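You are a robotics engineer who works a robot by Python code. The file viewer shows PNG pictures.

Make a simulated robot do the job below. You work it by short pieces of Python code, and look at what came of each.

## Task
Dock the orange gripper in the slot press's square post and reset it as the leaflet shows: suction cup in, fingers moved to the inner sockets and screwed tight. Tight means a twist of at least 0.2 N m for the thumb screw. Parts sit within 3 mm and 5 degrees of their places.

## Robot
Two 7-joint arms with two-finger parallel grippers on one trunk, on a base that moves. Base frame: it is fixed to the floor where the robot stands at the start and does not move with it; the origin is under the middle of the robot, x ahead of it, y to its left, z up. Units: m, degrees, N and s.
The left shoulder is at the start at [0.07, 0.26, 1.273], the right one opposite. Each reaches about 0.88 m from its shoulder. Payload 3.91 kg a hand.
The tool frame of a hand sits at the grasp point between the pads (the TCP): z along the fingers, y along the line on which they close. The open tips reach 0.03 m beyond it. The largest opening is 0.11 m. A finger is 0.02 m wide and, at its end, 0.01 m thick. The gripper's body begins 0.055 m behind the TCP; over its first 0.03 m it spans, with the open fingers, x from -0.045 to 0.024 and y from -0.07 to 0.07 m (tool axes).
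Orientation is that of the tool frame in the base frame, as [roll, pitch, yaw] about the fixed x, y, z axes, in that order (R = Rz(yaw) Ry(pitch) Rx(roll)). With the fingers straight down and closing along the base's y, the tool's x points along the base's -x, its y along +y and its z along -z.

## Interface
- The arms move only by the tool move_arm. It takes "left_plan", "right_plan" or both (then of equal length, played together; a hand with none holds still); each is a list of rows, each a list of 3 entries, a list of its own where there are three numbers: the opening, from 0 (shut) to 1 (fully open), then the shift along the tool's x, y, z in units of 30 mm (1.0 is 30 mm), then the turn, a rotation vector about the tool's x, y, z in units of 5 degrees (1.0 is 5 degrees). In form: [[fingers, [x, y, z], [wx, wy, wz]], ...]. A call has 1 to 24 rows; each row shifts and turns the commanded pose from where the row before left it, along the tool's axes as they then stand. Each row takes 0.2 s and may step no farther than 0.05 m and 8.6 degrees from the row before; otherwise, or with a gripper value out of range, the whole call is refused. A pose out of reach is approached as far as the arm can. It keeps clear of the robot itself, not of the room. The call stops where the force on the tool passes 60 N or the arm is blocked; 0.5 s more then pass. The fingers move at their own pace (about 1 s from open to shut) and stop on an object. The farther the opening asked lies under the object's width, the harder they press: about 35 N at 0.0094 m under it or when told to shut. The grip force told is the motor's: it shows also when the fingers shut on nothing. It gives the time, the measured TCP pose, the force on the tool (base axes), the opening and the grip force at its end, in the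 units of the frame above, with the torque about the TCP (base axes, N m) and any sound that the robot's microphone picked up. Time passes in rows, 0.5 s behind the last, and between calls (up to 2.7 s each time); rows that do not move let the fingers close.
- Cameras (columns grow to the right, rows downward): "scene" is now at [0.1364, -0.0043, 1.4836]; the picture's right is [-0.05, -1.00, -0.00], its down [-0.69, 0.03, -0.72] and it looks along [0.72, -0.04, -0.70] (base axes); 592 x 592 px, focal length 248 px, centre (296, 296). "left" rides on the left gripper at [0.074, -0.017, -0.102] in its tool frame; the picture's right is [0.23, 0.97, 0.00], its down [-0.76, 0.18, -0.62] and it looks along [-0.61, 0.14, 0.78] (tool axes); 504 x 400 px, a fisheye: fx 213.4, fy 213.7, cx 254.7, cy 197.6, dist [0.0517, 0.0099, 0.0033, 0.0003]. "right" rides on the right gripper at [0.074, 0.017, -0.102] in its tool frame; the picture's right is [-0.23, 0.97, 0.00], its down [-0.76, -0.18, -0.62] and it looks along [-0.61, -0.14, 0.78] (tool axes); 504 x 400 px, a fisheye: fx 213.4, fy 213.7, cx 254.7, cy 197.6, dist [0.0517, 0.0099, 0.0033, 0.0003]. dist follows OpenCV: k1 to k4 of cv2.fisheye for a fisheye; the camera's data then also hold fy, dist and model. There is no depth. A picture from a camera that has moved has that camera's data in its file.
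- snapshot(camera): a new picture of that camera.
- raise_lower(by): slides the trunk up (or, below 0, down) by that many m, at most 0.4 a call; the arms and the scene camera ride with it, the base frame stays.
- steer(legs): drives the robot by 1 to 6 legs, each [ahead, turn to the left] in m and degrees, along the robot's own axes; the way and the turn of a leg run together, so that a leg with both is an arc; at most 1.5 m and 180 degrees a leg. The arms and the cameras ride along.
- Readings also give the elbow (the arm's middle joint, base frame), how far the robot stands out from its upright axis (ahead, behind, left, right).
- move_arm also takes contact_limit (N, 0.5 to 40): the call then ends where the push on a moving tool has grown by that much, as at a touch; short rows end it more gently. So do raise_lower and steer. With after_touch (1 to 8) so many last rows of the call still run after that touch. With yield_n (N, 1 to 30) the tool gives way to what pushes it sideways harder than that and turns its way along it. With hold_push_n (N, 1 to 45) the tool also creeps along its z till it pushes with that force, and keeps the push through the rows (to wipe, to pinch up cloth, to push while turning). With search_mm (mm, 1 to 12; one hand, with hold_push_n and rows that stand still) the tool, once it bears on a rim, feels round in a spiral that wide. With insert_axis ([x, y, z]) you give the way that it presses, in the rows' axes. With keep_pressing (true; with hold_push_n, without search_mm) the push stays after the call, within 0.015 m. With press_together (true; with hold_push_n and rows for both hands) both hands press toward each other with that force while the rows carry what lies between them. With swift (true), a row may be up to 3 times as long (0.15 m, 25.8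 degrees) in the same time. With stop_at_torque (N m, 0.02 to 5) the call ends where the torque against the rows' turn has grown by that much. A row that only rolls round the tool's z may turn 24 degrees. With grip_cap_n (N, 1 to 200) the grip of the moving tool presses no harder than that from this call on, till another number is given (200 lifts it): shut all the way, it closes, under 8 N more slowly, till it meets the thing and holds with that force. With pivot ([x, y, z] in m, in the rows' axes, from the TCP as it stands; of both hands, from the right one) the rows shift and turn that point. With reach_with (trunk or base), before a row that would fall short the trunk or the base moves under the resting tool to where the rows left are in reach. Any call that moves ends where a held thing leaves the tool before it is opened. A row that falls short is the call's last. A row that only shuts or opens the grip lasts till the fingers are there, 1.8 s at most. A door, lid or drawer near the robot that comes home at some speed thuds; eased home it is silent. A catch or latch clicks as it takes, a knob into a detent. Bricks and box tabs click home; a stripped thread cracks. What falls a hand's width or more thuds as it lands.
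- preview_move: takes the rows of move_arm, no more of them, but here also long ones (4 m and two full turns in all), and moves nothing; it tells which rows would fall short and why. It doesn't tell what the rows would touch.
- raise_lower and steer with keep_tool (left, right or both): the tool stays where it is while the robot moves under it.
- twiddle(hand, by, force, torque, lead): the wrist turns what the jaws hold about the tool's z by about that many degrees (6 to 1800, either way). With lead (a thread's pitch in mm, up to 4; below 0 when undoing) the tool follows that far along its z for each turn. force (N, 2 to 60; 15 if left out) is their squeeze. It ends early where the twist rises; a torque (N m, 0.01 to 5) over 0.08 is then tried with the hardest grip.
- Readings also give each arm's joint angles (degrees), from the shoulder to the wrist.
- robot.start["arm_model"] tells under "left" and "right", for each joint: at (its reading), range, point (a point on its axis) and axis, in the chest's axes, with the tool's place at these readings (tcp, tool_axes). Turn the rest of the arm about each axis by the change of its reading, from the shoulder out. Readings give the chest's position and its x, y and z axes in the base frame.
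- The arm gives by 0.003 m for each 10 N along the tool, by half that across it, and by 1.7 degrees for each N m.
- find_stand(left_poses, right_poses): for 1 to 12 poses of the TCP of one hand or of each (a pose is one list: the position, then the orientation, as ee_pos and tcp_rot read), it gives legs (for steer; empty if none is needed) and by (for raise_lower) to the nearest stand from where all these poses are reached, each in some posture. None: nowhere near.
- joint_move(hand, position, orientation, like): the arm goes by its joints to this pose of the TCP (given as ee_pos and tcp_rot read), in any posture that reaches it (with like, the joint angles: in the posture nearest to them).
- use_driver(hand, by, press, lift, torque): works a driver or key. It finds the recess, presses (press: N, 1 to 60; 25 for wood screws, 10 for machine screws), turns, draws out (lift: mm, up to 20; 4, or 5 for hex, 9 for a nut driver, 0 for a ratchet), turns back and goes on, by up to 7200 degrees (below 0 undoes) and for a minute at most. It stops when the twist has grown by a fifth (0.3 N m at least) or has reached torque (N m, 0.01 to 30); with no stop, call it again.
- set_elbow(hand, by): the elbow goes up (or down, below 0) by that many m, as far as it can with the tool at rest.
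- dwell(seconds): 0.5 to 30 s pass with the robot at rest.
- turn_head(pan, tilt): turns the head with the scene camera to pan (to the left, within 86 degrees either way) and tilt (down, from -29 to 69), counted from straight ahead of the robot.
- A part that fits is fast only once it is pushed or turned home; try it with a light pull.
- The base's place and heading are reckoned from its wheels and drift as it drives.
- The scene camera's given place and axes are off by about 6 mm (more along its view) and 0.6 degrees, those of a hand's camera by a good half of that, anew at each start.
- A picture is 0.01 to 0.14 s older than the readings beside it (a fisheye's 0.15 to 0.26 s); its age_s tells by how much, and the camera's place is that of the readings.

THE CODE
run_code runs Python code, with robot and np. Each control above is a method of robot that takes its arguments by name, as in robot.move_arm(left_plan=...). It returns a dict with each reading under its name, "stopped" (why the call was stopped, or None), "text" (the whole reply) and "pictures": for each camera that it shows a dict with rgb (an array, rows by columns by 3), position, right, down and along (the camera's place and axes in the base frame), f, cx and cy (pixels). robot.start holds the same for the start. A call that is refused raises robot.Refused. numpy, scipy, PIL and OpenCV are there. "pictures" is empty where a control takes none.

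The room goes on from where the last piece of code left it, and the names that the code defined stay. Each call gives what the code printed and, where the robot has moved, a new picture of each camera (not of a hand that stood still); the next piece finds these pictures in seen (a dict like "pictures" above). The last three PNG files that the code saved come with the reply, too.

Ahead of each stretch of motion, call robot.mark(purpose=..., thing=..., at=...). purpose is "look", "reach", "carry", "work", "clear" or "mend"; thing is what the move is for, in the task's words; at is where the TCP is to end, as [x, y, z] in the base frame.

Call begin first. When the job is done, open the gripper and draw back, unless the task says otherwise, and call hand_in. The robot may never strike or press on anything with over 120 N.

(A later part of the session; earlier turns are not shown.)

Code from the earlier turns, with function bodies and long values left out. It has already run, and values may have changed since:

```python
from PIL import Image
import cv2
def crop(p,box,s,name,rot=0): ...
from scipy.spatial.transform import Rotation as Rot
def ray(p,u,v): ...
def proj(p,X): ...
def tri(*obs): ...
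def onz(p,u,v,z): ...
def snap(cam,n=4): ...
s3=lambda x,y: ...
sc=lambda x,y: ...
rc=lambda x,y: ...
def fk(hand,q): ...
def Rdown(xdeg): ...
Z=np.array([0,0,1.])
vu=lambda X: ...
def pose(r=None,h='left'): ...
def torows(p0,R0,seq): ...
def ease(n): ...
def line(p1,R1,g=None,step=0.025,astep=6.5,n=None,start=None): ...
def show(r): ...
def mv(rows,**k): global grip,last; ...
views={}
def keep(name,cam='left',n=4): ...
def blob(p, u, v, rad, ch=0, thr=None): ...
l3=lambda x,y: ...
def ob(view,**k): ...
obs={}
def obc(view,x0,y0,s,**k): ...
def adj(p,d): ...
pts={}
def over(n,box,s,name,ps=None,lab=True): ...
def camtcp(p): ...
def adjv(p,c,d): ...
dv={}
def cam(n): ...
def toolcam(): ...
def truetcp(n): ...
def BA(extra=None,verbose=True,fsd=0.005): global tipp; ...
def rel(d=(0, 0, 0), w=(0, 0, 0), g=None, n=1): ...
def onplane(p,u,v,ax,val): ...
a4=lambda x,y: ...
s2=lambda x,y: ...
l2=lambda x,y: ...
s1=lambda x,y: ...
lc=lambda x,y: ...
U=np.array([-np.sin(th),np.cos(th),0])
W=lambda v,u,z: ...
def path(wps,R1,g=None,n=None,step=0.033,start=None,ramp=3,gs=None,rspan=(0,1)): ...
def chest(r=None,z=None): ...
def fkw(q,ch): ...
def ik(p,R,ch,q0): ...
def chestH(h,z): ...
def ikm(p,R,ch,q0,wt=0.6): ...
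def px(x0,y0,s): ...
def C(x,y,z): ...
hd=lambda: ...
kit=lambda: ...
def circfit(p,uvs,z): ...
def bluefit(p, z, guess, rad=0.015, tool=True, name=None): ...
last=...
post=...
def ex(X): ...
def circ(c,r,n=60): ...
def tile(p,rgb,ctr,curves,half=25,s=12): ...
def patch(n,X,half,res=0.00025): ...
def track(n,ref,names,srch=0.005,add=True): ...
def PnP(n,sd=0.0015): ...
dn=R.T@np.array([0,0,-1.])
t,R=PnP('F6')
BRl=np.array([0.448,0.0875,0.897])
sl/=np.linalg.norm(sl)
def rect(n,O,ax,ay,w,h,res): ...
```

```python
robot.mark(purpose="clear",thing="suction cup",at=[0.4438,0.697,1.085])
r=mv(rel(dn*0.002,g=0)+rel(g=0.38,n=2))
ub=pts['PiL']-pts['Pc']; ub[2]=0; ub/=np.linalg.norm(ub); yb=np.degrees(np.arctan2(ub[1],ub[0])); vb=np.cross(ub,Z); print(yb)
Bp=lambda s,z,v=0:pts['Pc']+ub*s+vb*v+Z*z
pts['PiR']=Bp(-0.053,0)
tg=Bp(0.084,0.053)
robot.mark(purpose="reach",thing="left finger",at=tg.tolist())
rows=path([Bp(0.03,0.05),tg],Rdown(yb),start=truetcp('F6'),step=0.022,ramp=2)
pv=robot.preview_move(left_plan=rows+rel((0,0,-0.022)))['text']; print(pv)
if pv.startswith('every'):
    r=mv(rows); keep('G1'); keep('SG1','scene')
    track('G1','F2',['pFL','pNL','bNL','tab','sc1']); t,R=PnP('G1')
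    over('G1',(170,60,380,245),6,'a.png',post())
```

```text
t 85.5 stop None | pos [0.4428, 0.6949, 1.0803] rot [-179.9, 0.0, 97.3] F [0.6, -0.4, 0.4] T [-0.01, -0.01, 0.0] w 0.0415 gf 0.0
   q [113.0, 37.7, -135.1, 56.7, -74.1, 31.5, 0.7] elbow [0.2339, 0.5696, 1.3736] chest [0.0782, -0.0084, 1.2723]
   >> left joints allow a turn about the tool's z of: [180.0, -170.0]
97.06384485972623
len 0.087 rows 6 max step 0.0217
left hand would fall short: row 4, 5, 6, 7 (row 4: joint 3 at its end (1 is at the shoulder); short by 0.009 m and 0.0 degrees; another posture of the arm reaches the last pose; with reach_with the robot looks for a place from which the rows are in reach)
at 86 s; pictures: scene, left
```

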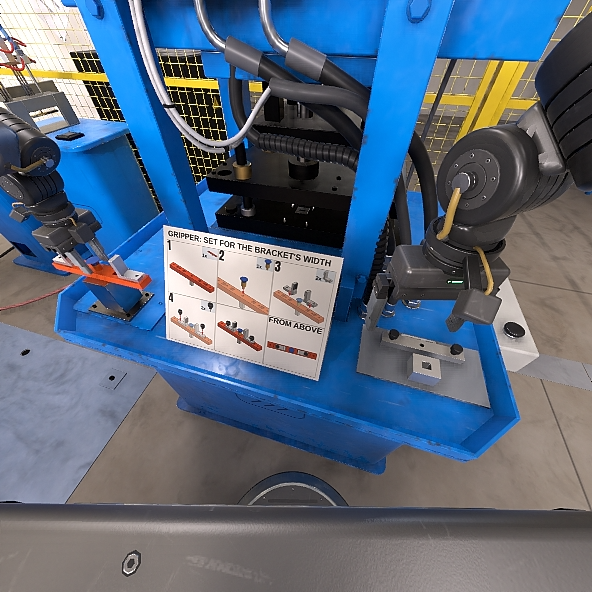

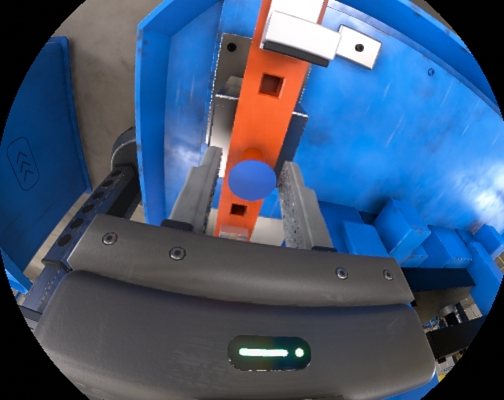

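```python
def chestD(h,z,d): 
    c=np.array([0.078,-0.0085,z])+d*np.array([np.cos(np.radians(22.8)),np.sin(np.radians(22.8)),0]); return c,Rot.from_euler('z',h,degrees=True).as_matrix()
for zt in (1.272,1.35,1.41):
  for h,d in ((22.8,0),(15,0),(8,0),(22.8,0.04),(22.8,0.07),(28,0.08)):
    ch=chestD(h,zt,d); out=[]
    for z in (0.05,0.08):
        q,e=ikm(Bp(0.084,z),Rdown(97),ch,np.array([115,45,-135,60,-70,30,0])); out+=[q.round(0),round(e,1)]
    print(zt,h,d,*out)
c=cam('SD1')
for q in [(380,473),(180,412)]: print('foot',vu(onz(c,*q,0.0)))
for q in [(470,459),(57,333)]: print('rim',vu(onz(c,*q,0.92)))
print(last['stands out'])
```

```text
1.272 22.8 0 [ 105.   31. -147.   26.  -76.   49.  -20.] 17.8 [ 108.   31. -147.   26.  -79.   48.  -22.] 22.5
1.272 15 0 [ 107.   41. -147.   25.  -81.   46.  -26.] 3.1 [ 111.   42. -147.   27.  -84.   44.  -28.] 8.2
1.272 8 0 [ 117.   56. -143.   37.  -83.   33.  -25.] 0.1 [ 122.   56. -147.   39.  -84.   34.  -24.] 5.9
1.272 22.8 0.04 [ 110.   38. -141.   37.  -78.   40.  -19.] 0.1 [ 112.   35. -146.   34.  -81.   45.  -22.] 0.4
1.272 22.8 0.07 [ 116.   46. -138.   55.  -77.   31.  -11.] 0.0 [ 119.   44. -141.   53.  -79.   34.  -13.] 0.1
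1.272 28 0.08 [ 113.   38. -137.   51.  -76.   34.  -11.] 0.0 [ 116.   36. -140.   49.  -78.   38.  -14.] 0.1
1.35 22.8 0 [  96.   31. -147.   23.  -66.   50.  -14.] 10.0 [  99.   31. -147.   24.  -70.   50.  -17.] 12.2
1.35 15 0 [  98.   44. -138.   28.  -74.   40.  -21.] 0.1 [ 102.   43. -142.   27.  -76.   42.  -23.] 0.2
1.35 8 0 [ 106.   60. -135.   42.  -75.   28.  -19.] 0.0 [ 111.   59. -138.   41.  -78.   29.  -20.] 0.0
1.35 22.8 0.04 [ 101.   41. -134.   40.  -72.   33.  -14.] 0.0 [ 105.   40. -136.   40.  -74.   35.  -15.] 0.0
1.35 22.8 0.07 [ 106.   48. -132.   56.  -71.   25.   -8.] 0.0 [ 110.   48. -134.   56.  -73.   27.   -9.] 0.0
1.35 28 0.08 [ 104.   40. -131.   52.  -70.   28.   -8.] 0.0 [ 108.   40. -134.   52.  -72.   30.   -9.] 0.0
1.41 22.8 0 [  89.   30. -147.   20.  -58.   51.   -9.] 9.0 [  92.   30. -147.   22.  -62.   51.  -11.] 9.0
1.41 15 0 [  90.   43. -135.   24.  -68.   40.  -19.] 0.0 [  94.   44. -135.   27.  -71.   39.  -20.] 0.0
1.41 8 0 [  95.   60. -129.   40.  -68.   27.  -17.] 0.0 [ 101.   60. -132.   41.  -72.   27.  -18.] 0.0
1.41 22.8 0.04 [  93.   40. -129.   36.  -68.   31.  -14.] 0.0 [  97.   41. -131.   39.  -70.   31.  -14.] 0.0
1.41 22.8 0.07 [  97.   48. -127.   53.  -66.   22.   -8.] 0.0 [ 102.   49. -129.   55.  -69.   24.   -8.] 0.0
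1.41 28 0.08 [  96.   40. -127.   48.  -66.   25.   -9.] 0.0 [ 100.   40. -129.   51.  -68.   26.   -8.] 0.0
foot [ 0.4759 -0.3558  0.    ]
foot [0.4685 0.7418 0.    ]
rim [ 0.3729 -0.2966  0.92  ]
rim [0.3918 0.7082 0.92  ]
[0.67, 0.284, 0.609, 0.487]
at 86 s; pictures: none, as the robot has not moved
```

```python
r=mv(rel((0.008,0,-0.029),n=3))
last=robot.steer(legs=[[0.065,0]],keep_tool='left'); show(last)
keep('G0'); track('G0','F2',['pFL','pNL','bNL','tab','sc1','PiL'],srch=0.01); t,R=PnP('G0',0.004)
rows=path([tg],Rdown(yb),start=(t,R),step=0.022,ramp=2)
print(robot.preview_move(left_plan=rows+rel((0,0,-0.025)))['text'])
over('G0',(170,30,380,220),6,'a.png',post())
```

```text
t 86.5 stop None | pos [0.4413, 0.7048, 1.1091] rot [-180.0, 0.0, 97.3] F [-0.8, 0.3, 0.0] T [-0.02, 0.04, 0.0] w 0.0415 gf 0.1
   q [115.1, 35.7, -137.7, 52.0, -76.9, 35.5, -3.7] elbow [0.238, 0.5625, 1.388] chest [0.0783, -0.0085, 1.2723]
   >> left joints allow a turn about the tool's z of: [170.0, -180.0]
t 88.5 stop None | pos [0.4412, 0.7031, 1.1088] rot [-180.0, 0.0, 97.3] F [0.1, 0.2, -0.3] T [0.05, 0.03, 0.0] w 0.0415 gf 0.1
   q [122.2, 49.0, -131.3, 76.3, -79.6, 23.6, 6.4] elbow [0.2125, 0.6247, 1.3954] chest [0.1355, 0.0159, 1.2713]
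{'pFL': ([-0.2, -2.3], 0.96), 'pNL': ([-1.0, -2.3], 0.85), 'bNL': ([-0.5, -2.7], 0.97), 'tab': ([-0.2, -2.5], 1.0), 'sc1': ([0.0, -2.4], 0.97), 'PiL': ([-0.2, -2.2], 0.99)}
pnp G0 maxres 0.82 [0.442  0.7054 1.1087] [-179.96   -0.1    97.36] [ 0.3  2.1 -0.9  1.2  0.2  1.6]
len 0.078 rows 6 max step 0.0196
every row is in reach
at 89 s; pictures: scene, right, left, a.png
```

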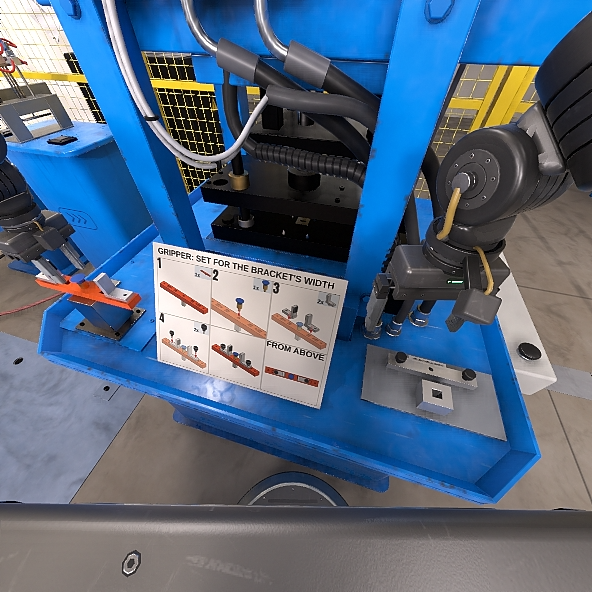

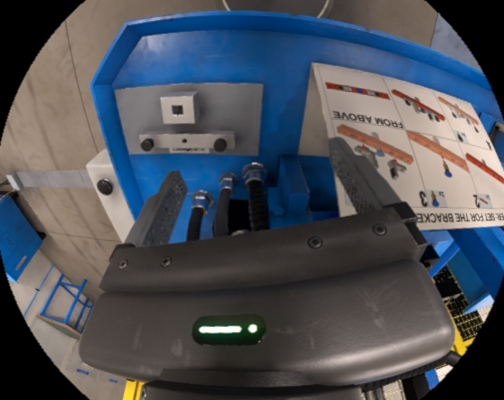

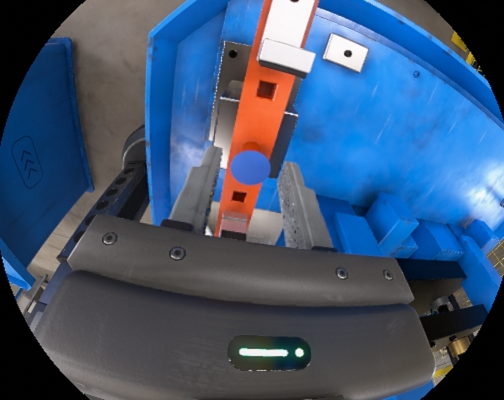

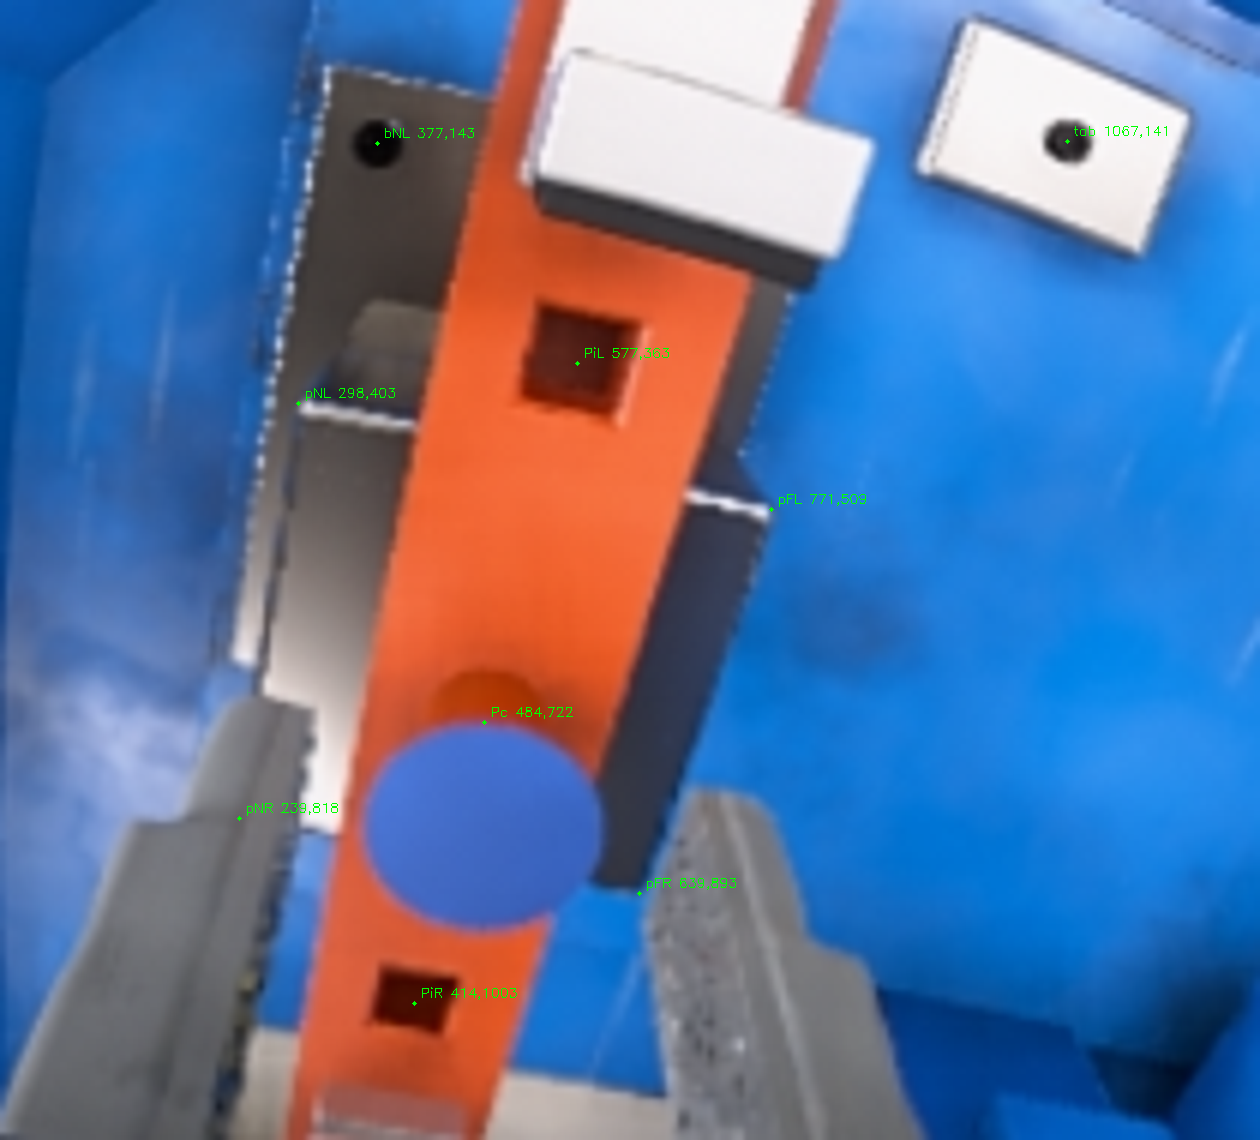

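```python
r=mv(rows); keep('G1'); keep('SG1','scene')
dv['G1']=np.r_[dv['G0'][:2],0,0,0,0]
track('G1','G0',['bNL','tab','sc1']); t,R=PnP('G1',0.004)
over('G1',(180,50,380,245),6,'a.png',post())
print(R.T@(tg-t))
```

```text
t 90.2 stop None | pos [0.4326, 0.7797, 1.0928] rot [-179.9, 0.0, 97.3] F [0.4, 0.5, 0.4] T [-0.04, -0.03, -0.03] w 0.0415 gf 0.0
   q [115.8, 44.5, -138.5, 52.5, -77.4, 32.2, -11.7] elbow [0.2483, 0.617, 1.3756] chest [0.1356, 0.0159, 1.2713]
   >> left joints allow a turn about the tool's z of: [160.0, -180.0]
{'bNL': ([1.7, 3.4], 0.79), 'tab': ([2.4, 2.2], 0.97), 'sc1': ([3.0, 2.0], 0.95)}
pnp G1 maxres 0.16 [0.4322 0.7811 1.094 ] [-179.93   -0.03   97.22] [-1.6 -0.3 -0.2 -0.2  0.6  0.9]
[0.0003 0.0008 0.0019]
at 90 s; pictures: scene, left, a.png
```

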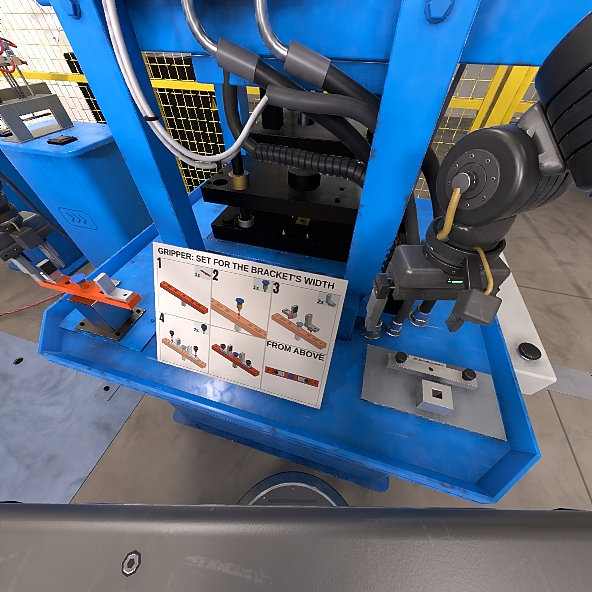

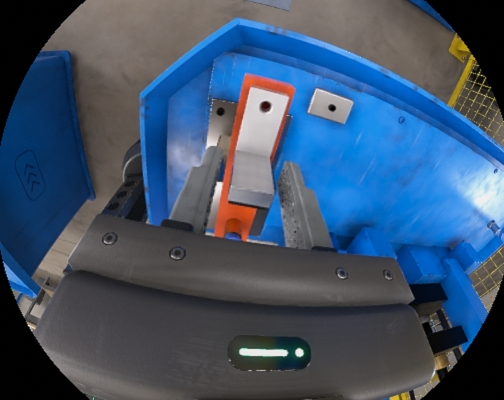

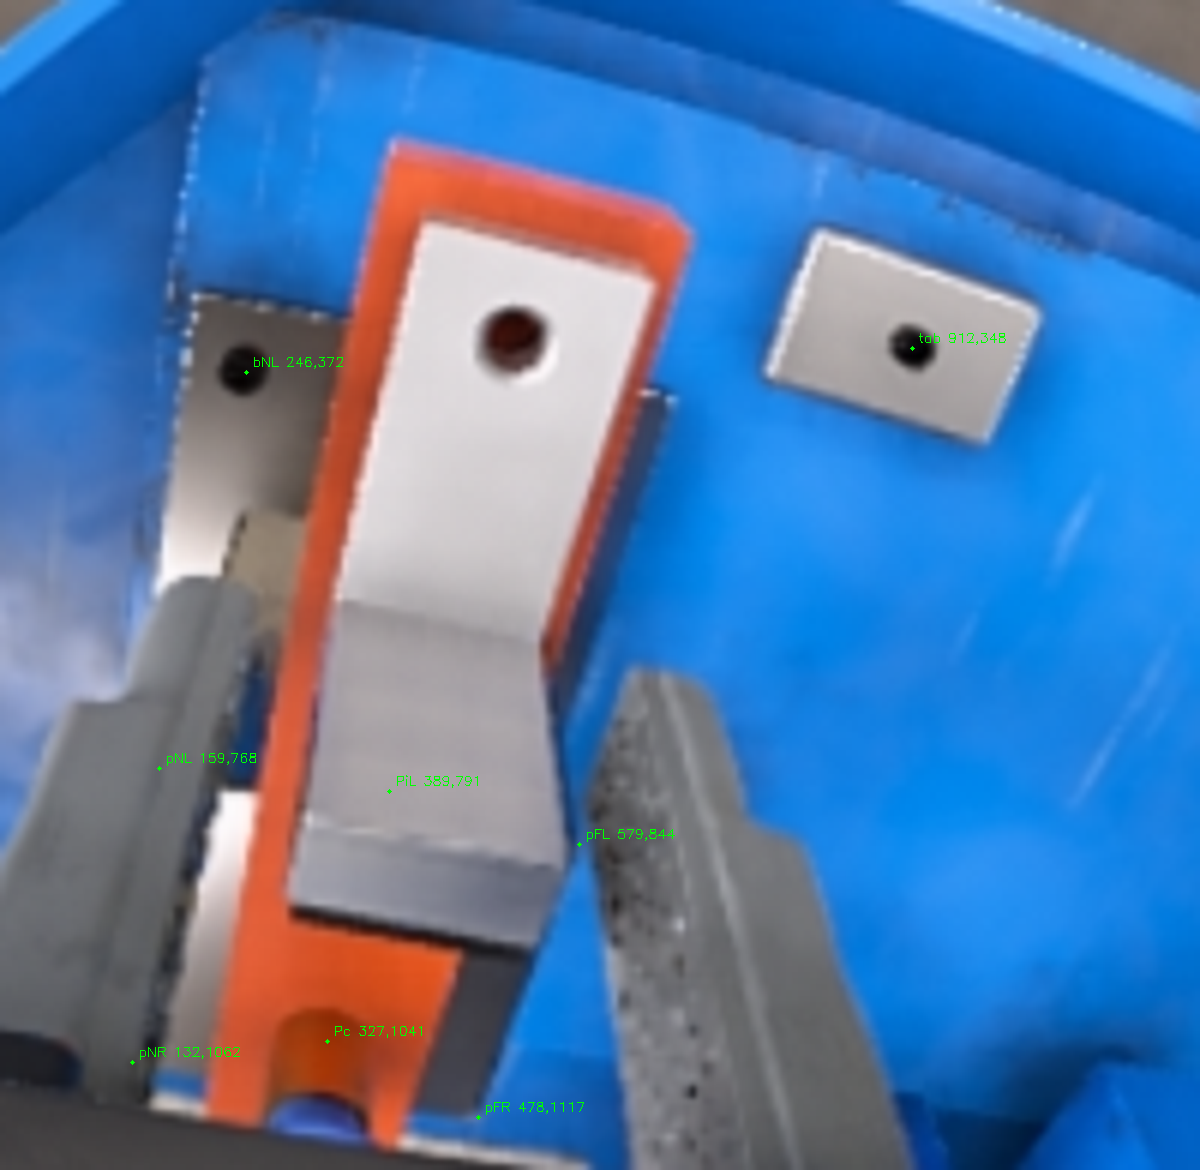

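```python
g1=px(180,50,6); tc=toolcam(); zb=t[2]-pts['Pc'][2]
top=np.array([onplane(tc,*g1(*q),2,zb-0.057) for q in [(307,818),(565,868),(530,947),(288,903)]]); print(top)
foot=np.array([onplane(tc,*g1(*q),2,zb-0.010) for q in [(422,220),(657,283),(541,641),(337,600),(514,343)]]); print(foot)
bar=np.array([onplane(tc,*g1(*q),2,zb) for q in [(391,156),(694,234),(205,1110),(399,1140)]]); print(bar)
dy=0.5*(top[:,1].mean()+foot[2:4,1].mean()); print(dy)
r=mv(rel((0,dy,0.001))+rel(g=0)+rel(g=0,n=2)); keep('G2'); keep('SG2','scene')
if 0.02<r['left_width']<0.03:
    robot.mark(purpose="carry",thing="left finger",at=Bp(0.042,0.053).tolist())
    r=mv(rel((0,0,-0.005),n=2)+rel()); keep('G3'); keep('SG3','scene')
    over('G2',(180,50,380,245),6,'a.png',{});over('G3',(180,50,380,245),6,'b.png',{})
```

```text
[[ 0.0033 -0.012  -0.0021]
 [ 0.003   0.0129 -0.0021]
 [-0.0074  0.0123 -0.0021]
 [-0.0072 -0.0121 -0.0021]]
[[ 0.0496 -0.0122  0.0449]
 [ 0.0491  0.0143  0.0449]
 [ 0.0025  0.0136  0.0449]
 [ 0.0024 -0.0123  0.0449]
 [ 0.0384  0.0008  0.0449]]
[[ 0.0544 -0.017   0.0549]
 [ 0.0542  0.0188  0.0549]
 [-0.107  -0.0182  0.0549]
 [-0.1067  0.0179  0.0549]]
0.00047689977623330444
t 91.4 stop None | pos [0.4323, 0.7794, 1.0914] rot [-179.9, -0.1, 96.9] F [-0.2, -0.5, 0.3] T [0.04, 0.03, -0.01] w 0.0253 gf 34.2
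   q [115.7, 44.5, -138.4, 52.6, -77.3, 32.1, -11.9] elbow [0.2483, 0.6165, 1.374] chest [0.1357, 0.0159, 1.2713]
   >> left joints allow a turn about the tool's z of: [160.0, -180.0]
t 92.3 stop None | pos [0.4328, 0.7792, 1.095] rot [-179.9, 0.0, 96.9] F [0.8, -0.9, -1.1] T [-0.03, -0.03, 0.0] w 0.0253 gf 34.7
   q [116.1, 44.3, -138.6, 52.2, -77.8, 32.5, -12.3] elbow [0.2513, 0.6156, 1.376] chest [0.1357, 0.0161, 1.2713]
   >> left joints allow a turn about the tool's z of: [160.0, -180.0]
at 92 s; pictures: scene, left, a.png, b.png
```

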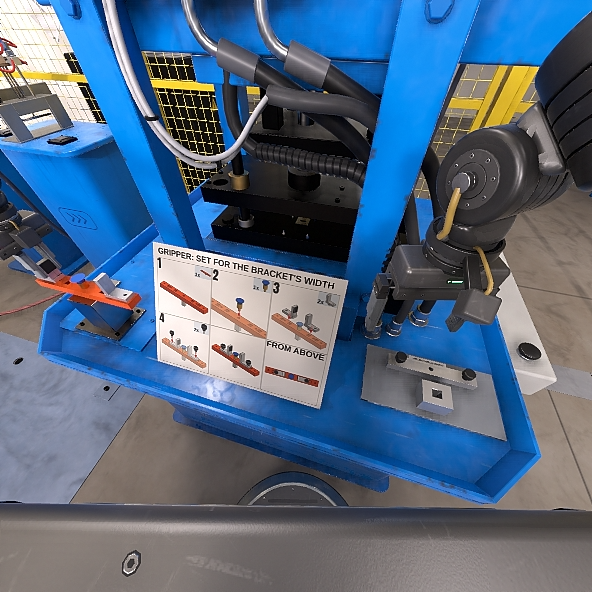

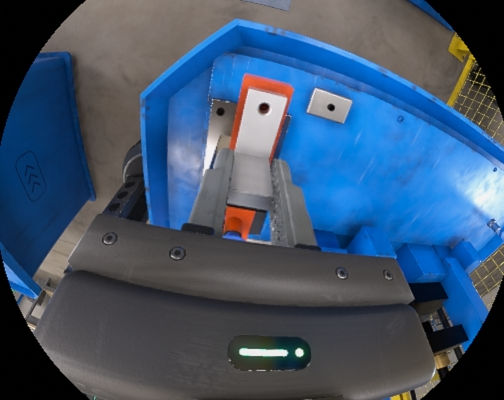

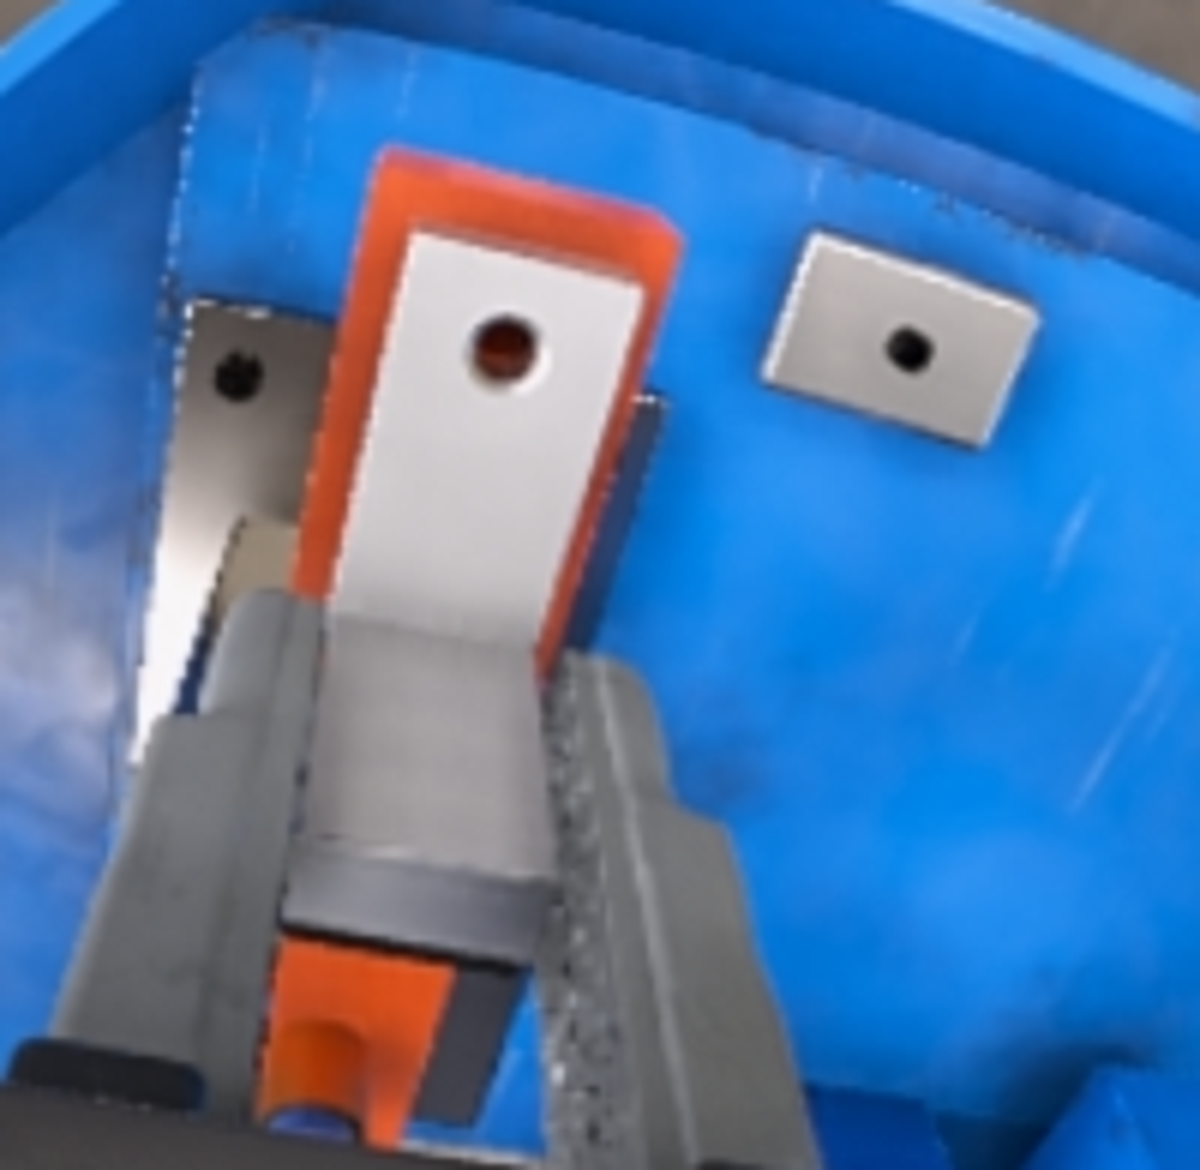

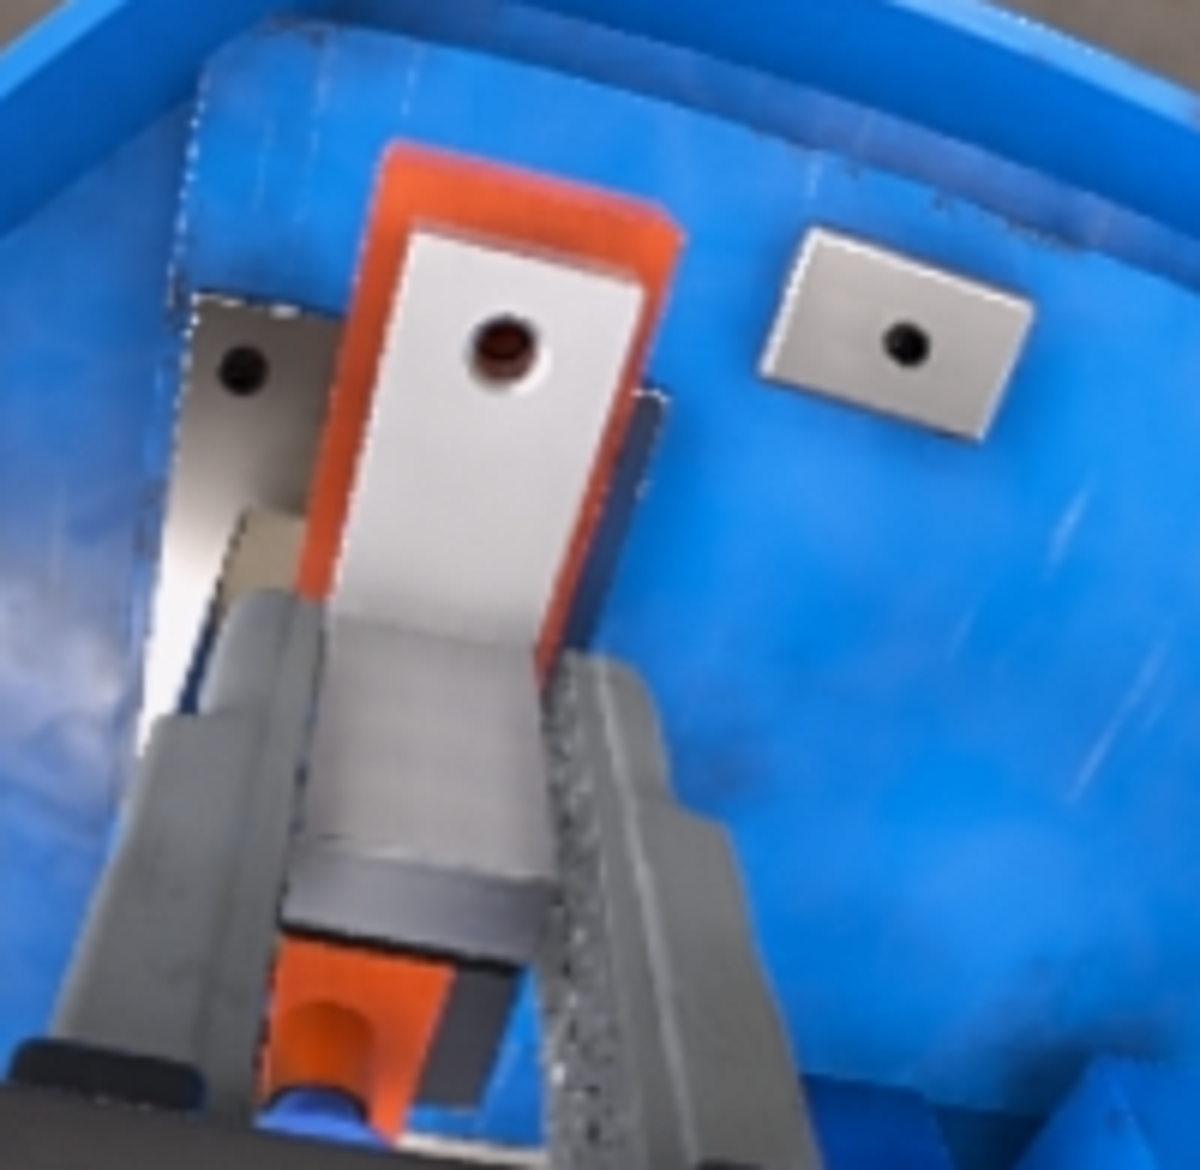

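```python
obc('G1',180,50,6,bNL=(243,370)); t,R=PnP('G1',0.004)
obc('G1',180,50,6,eN=(391,156),eF=(694,234))
for k in('eN','eF'): pts[k]=onz(cam('G1'),*obs['G1',k],pts['Pc'][2])
print([( (pts[k]-pts['Pc'])@ub,(pts[k]-pts['Pc'])@vb) for k in('eN','eF')])
LM=['bNL','tab','sc1','eN','eF']
track('G2','G1',LM); t2,R2=PnP('G2',0.004)
r=mv(rel(R2.T@Z*0.016,n=3),contact_limit=5)
if r['stopped'] is None:
    r=mv(rel(R2.T@(-ub*0.006+Z*0.001))+rel(R2.T@(-ub*0.030),n=3)+rel(R2.T@(-ub*0.006-Z*0.002)))
    keep('G4'); keep('SG4','scene'); track('G4','G1',LM); t,R=PnP('G4',0.004)
    peg=np.array([0.011,0,0.065]); print(R.T@((t2+R2@peg-0.042*ub)-(t+R@peg)))
    over('G4',(180,10,380,205),6,'a.png',{k:pts[k] for k in LM}); over('SG4',(20,240,110,320),13,'b.png',{})
```

```text
pnp G1 maxres 0.2 [0.4328 0.7808 1.0937] [-179.92   -0.02   97.31] [-1.  -0.5 -0.6 -0.3  0.8  2.3]
[(np.float64(0.1377810223886406), np.float64(-0.01757234131866099)), (np.float64(0.13771632496773417), np.float64(0.018132564141877253))]
{'bNL': ([0.6, -2.5], 0.99), 'tab': ([0.6, -2.5], 1.0), 'sc1': ([0.8, -2.8], 0.98), 'eN': ([0.5, -2.1], 1.0), 'eF': ([0.4, -2.3], 1.0)}
pnp G2 maxres 0.14 [0.4335 0.7817 1.092 ] [-179.95   -0.08   97.1 ] [-0.6  2.1 -0.3  0.6  0.9  2. ]
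t 93.3 stop None | pos [0.4329, 0.7802, 1.1121] rot [-179.9, 0.0, 97.0] F [0.4, 0.5, -1.9] T [-0.06, 0.01, -0.01] w 0.0253 gf 34.5
   q [117.6, 43.4, -139.5, 51.0, -79.6, 33.7, -13.7] elbow [0.2512, 0.6121, 1.3841] chest [0.1357, 0.016, 1.2713]
   >> left joints allow a turn about the tool's z of: [160.0, -190.0]
t 94.8 stop None | pos [0.4376, 0.7386, 1.1116] rot [-179.9, 0.0, 96.9] F [-1.0, 0.0, -1.0] T [0.01, 0.02, -0.03] w 0.0253 gf 35.2
   q [120.4, 47.5, -132.8, 66.0, -80.7, 26.1, -2.8] elbow [0.2255, 0.62, 1.3896] chest [0.1359, 0.0161, 1.2713]
   >> left joints allow a turn about the tool's z of: [170.0, -170.0]
{'bNL': ([0.5, -2.8], 0.93), 'tab': ([-0.2, -2.9], 0.99), 'sc1': ([-0.8, -3.6], 0.96), 'eN': ([0.7, -4.4], 0.81), 'eF': ([0.1, -4.6], 0.8)}
pnp G4 maxres 0.59 [0.4377 0.7414 1.1116] [-179.92    0.13   96.84] [-1.3  4.   1.  -2.2 -1.3 -0.5]
[-0.0013  0.0008  0.0196]
at 95 s; pictures: scene, left, a.png, b.png
```

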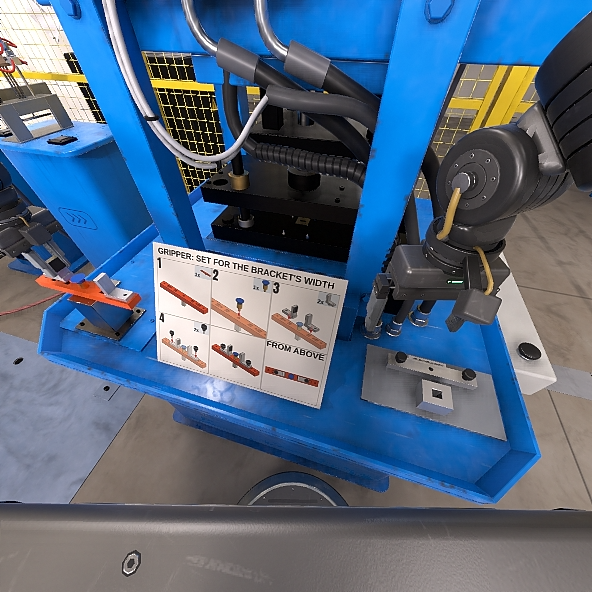

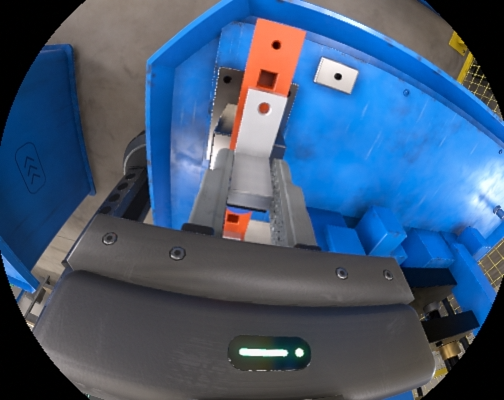

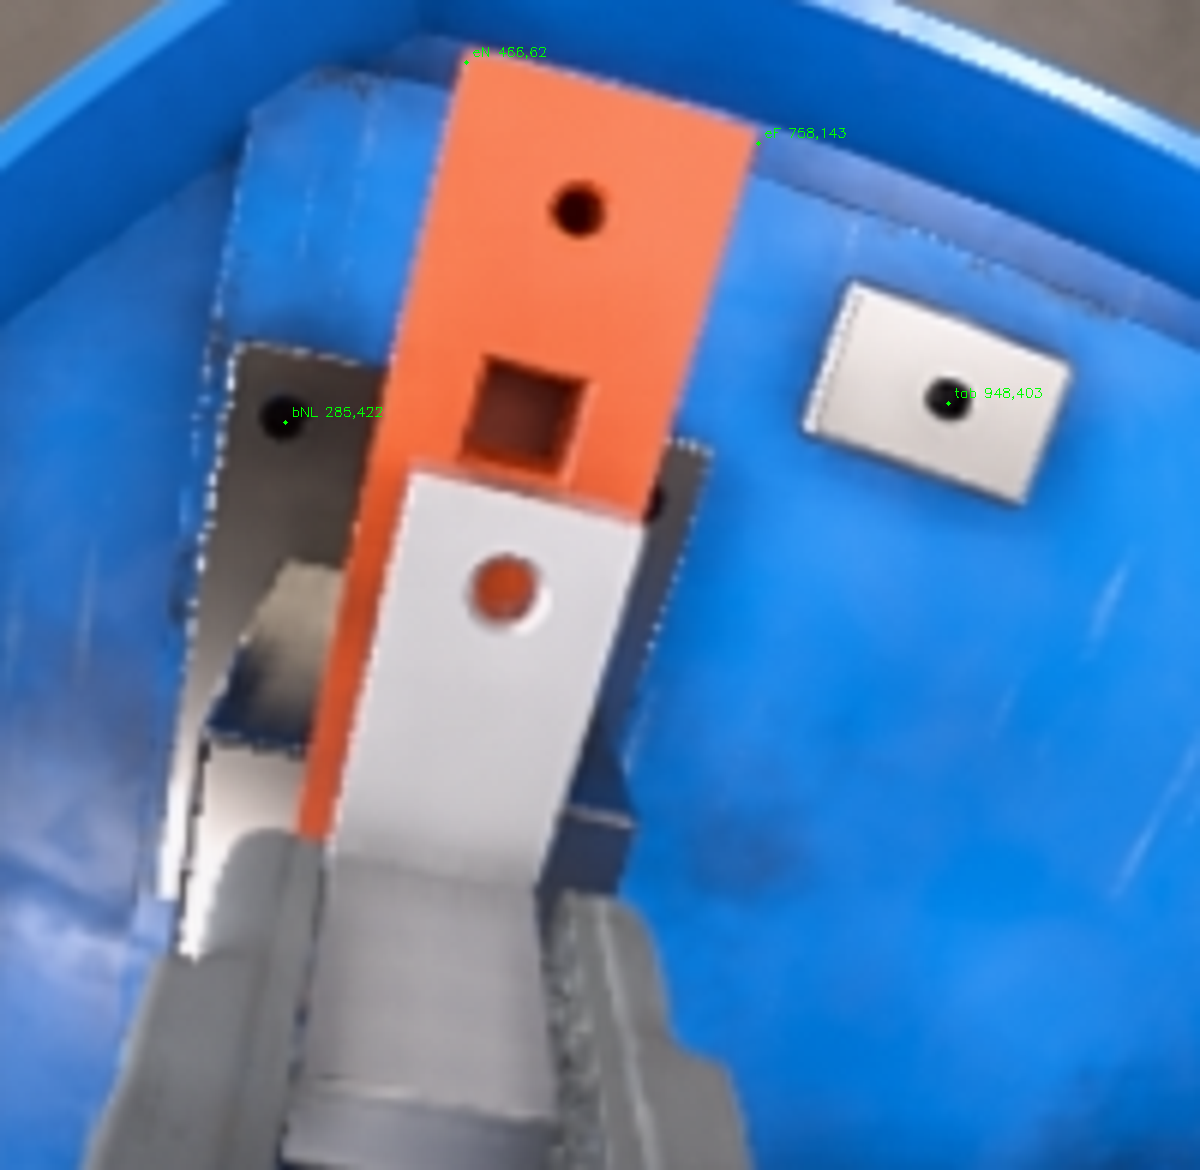

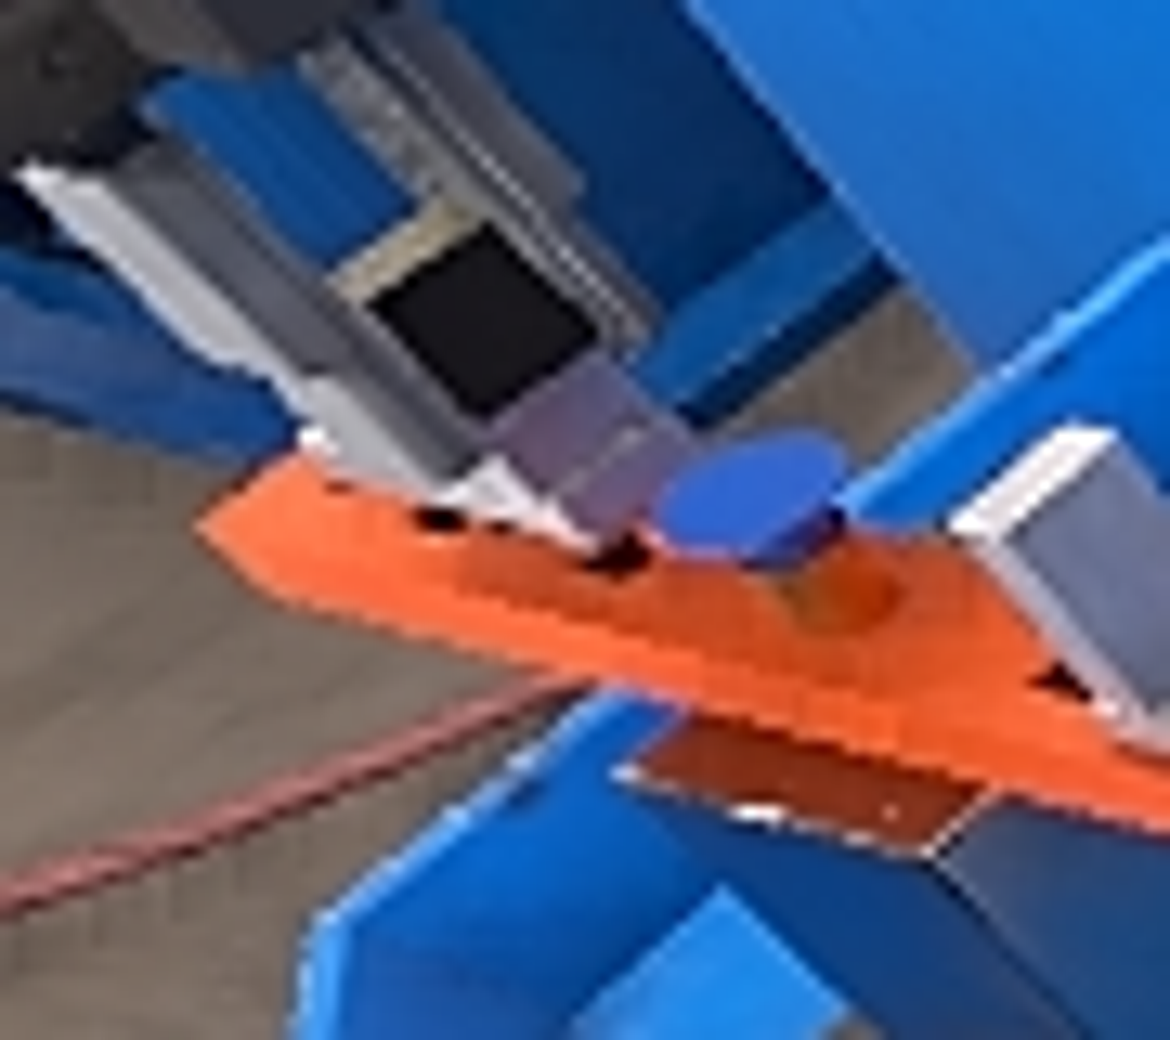

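```python
obc('G4',180,10,6,eN=(466,47),eF=(762,129),pNL=(207,740),pFL=(637,820))
t,R=PnP('G4',0.004); g4=px(180,10,6)
sv=lambda X:np.array([(X-pts['Pc'])@ub,(X-pts['Pc'])@vb,X[2]-pts['Pc'][2]])
so=np.array([sv(onz(cam('G4'),*g4(*q),pts['Pc'][2])) for q in [(485,353),(595,379),(566,486),(457,459)]]); print(so,so.mean(0),sv(onz(cam('G4'),*g4(579,210),pts['Pc'][2])))
print('peg at grip',sv(t2+R2@peg),'now',sv(t+R@peg))
fh=onplane(tc,*g4(507,593),2,t2[2]-pts['Pc'][2]-0.01); print(fh,sv(t2+R2@fh),sv(t+R@fh))
print(R.T@((t2+R2@peg-0.042*ub)-(t+R@peg)))
```

```text
pnp G4 maxres 0.75 [0.4381 0.7397 1.1106] [-179.93   -0.13   96.88] [-0.8  2.2 -0.1  2.3 -0.9  0.3]
[[ 0.1023 -0.007   0.    ]
 [ 0.1025  0.007   0.    ]
 [ 0.0882  0.0071  0.    ]
 [ 0.0884 -0.0073  0.    ]] [ 0.0953 -0.      0.    ] [ 0.1222 -0.0003  0.    ]
peg at grip [ 0.0952  0.0005 -0.0121] now [ 0.053  -0.      0.0064]
[0.0377 0.0001 0.0429] [0.1218 0.0006 0.0101] [0.0796 0.0002 0.0286]
[0.0002 0.0006 0.0186]
at 95 s; pictures: none, as the robot has not moved
```

```python
pts['PoL']=Bp(0.0953,0); pts['PhL']=Bp(0.1222,0,-0.0003); obs['G4','PoL']=proj(cam('G4'),pts['PoL']); obs['G4','PhL']=proj(cam('G4'),pts['PhL'])
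dn=R.T@-Z
r=mv(rel(dn*0.003+[0,0.0003,0])+rel(dn*0.0145,n=5),contact_limit=4)
if r['stopped'] is None:
    robot.mark(purpose="work",thing="left finger",at=Bp(0.042,0.053).tolist())
    r=mv(rel(dn*0.005,n=2)+rel(n=2),contact_limit=12)
keep('G5'); keep('SG5','scene'); dv['G5']=np.r_[dv['G4'][:2],0,0,0,0]; track('G5','G4',['bNL','tab','sc1','PoL','PhL']); t,R=PnP('G5',0.004); print(sv(t+R@peg),sv(t+R@fh))
over('G5',(180,10,380,205),6,'a.png',{}); over('SG5',(20,240,110,320),13,'b.png',{})
```

```text
t 96.3 stop None | pos [0.4358, 0.7391, 1.0936] rot [-179.9, 0.0, 96.9] F [0.5, 0.3, -1.2] T [0.0, 0.01, 0.01] w 0.0253 gf 35.2
   q [118.3, 48.1, -132.2, 66.4, -79.0, 25.0, -2.0] elbow [0.2262, 0.6239, 1.3818] chest [0.1358, 0.0161, 1.2713]
   >> left joints allow a turn about the tool's z of: [170.0, -170.0]
t 97.3 stop None | pos [0.4376, 0.7383, 1.0922] rot [-180.0, -0.1, 97.0] F [0.6, 1.3, 4.1] T [0.02, -0.02, -0.01] w 0.0253 gf 34.8
   q [118.1, 48.4, -131.9, 66.9, -78.6, 24.5, -1.6] elbow [0.221, 0.6234, 1.3815] chest [0.1356, 0.0156, 1.2713]
   >> left joints allow a turn about the tool's z of: [170.0, -170.0]
{'bNL': ([0.0, 0.6], 0.99), 'tab': ([0.4, 0.6], 1.0), 'sc1': ([0.4, 0.8], 0.91), 'PoL': ([1.0, 1.0], 0.73), 'PhL': ([0.5, 0.7], 0.99)}
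pnp G5 maxres 0.11 [0.4384 0.7397 1.0919] [179.89  -0.16  97.04] [-1.   1.5  0.   0.6 -0.7  2.3]
[ 0.0531  0.0004 -0.0123] [0.0797 0.0005 0.01  ]
at 97 s; pictures: scene, left, a.png, b.png
```

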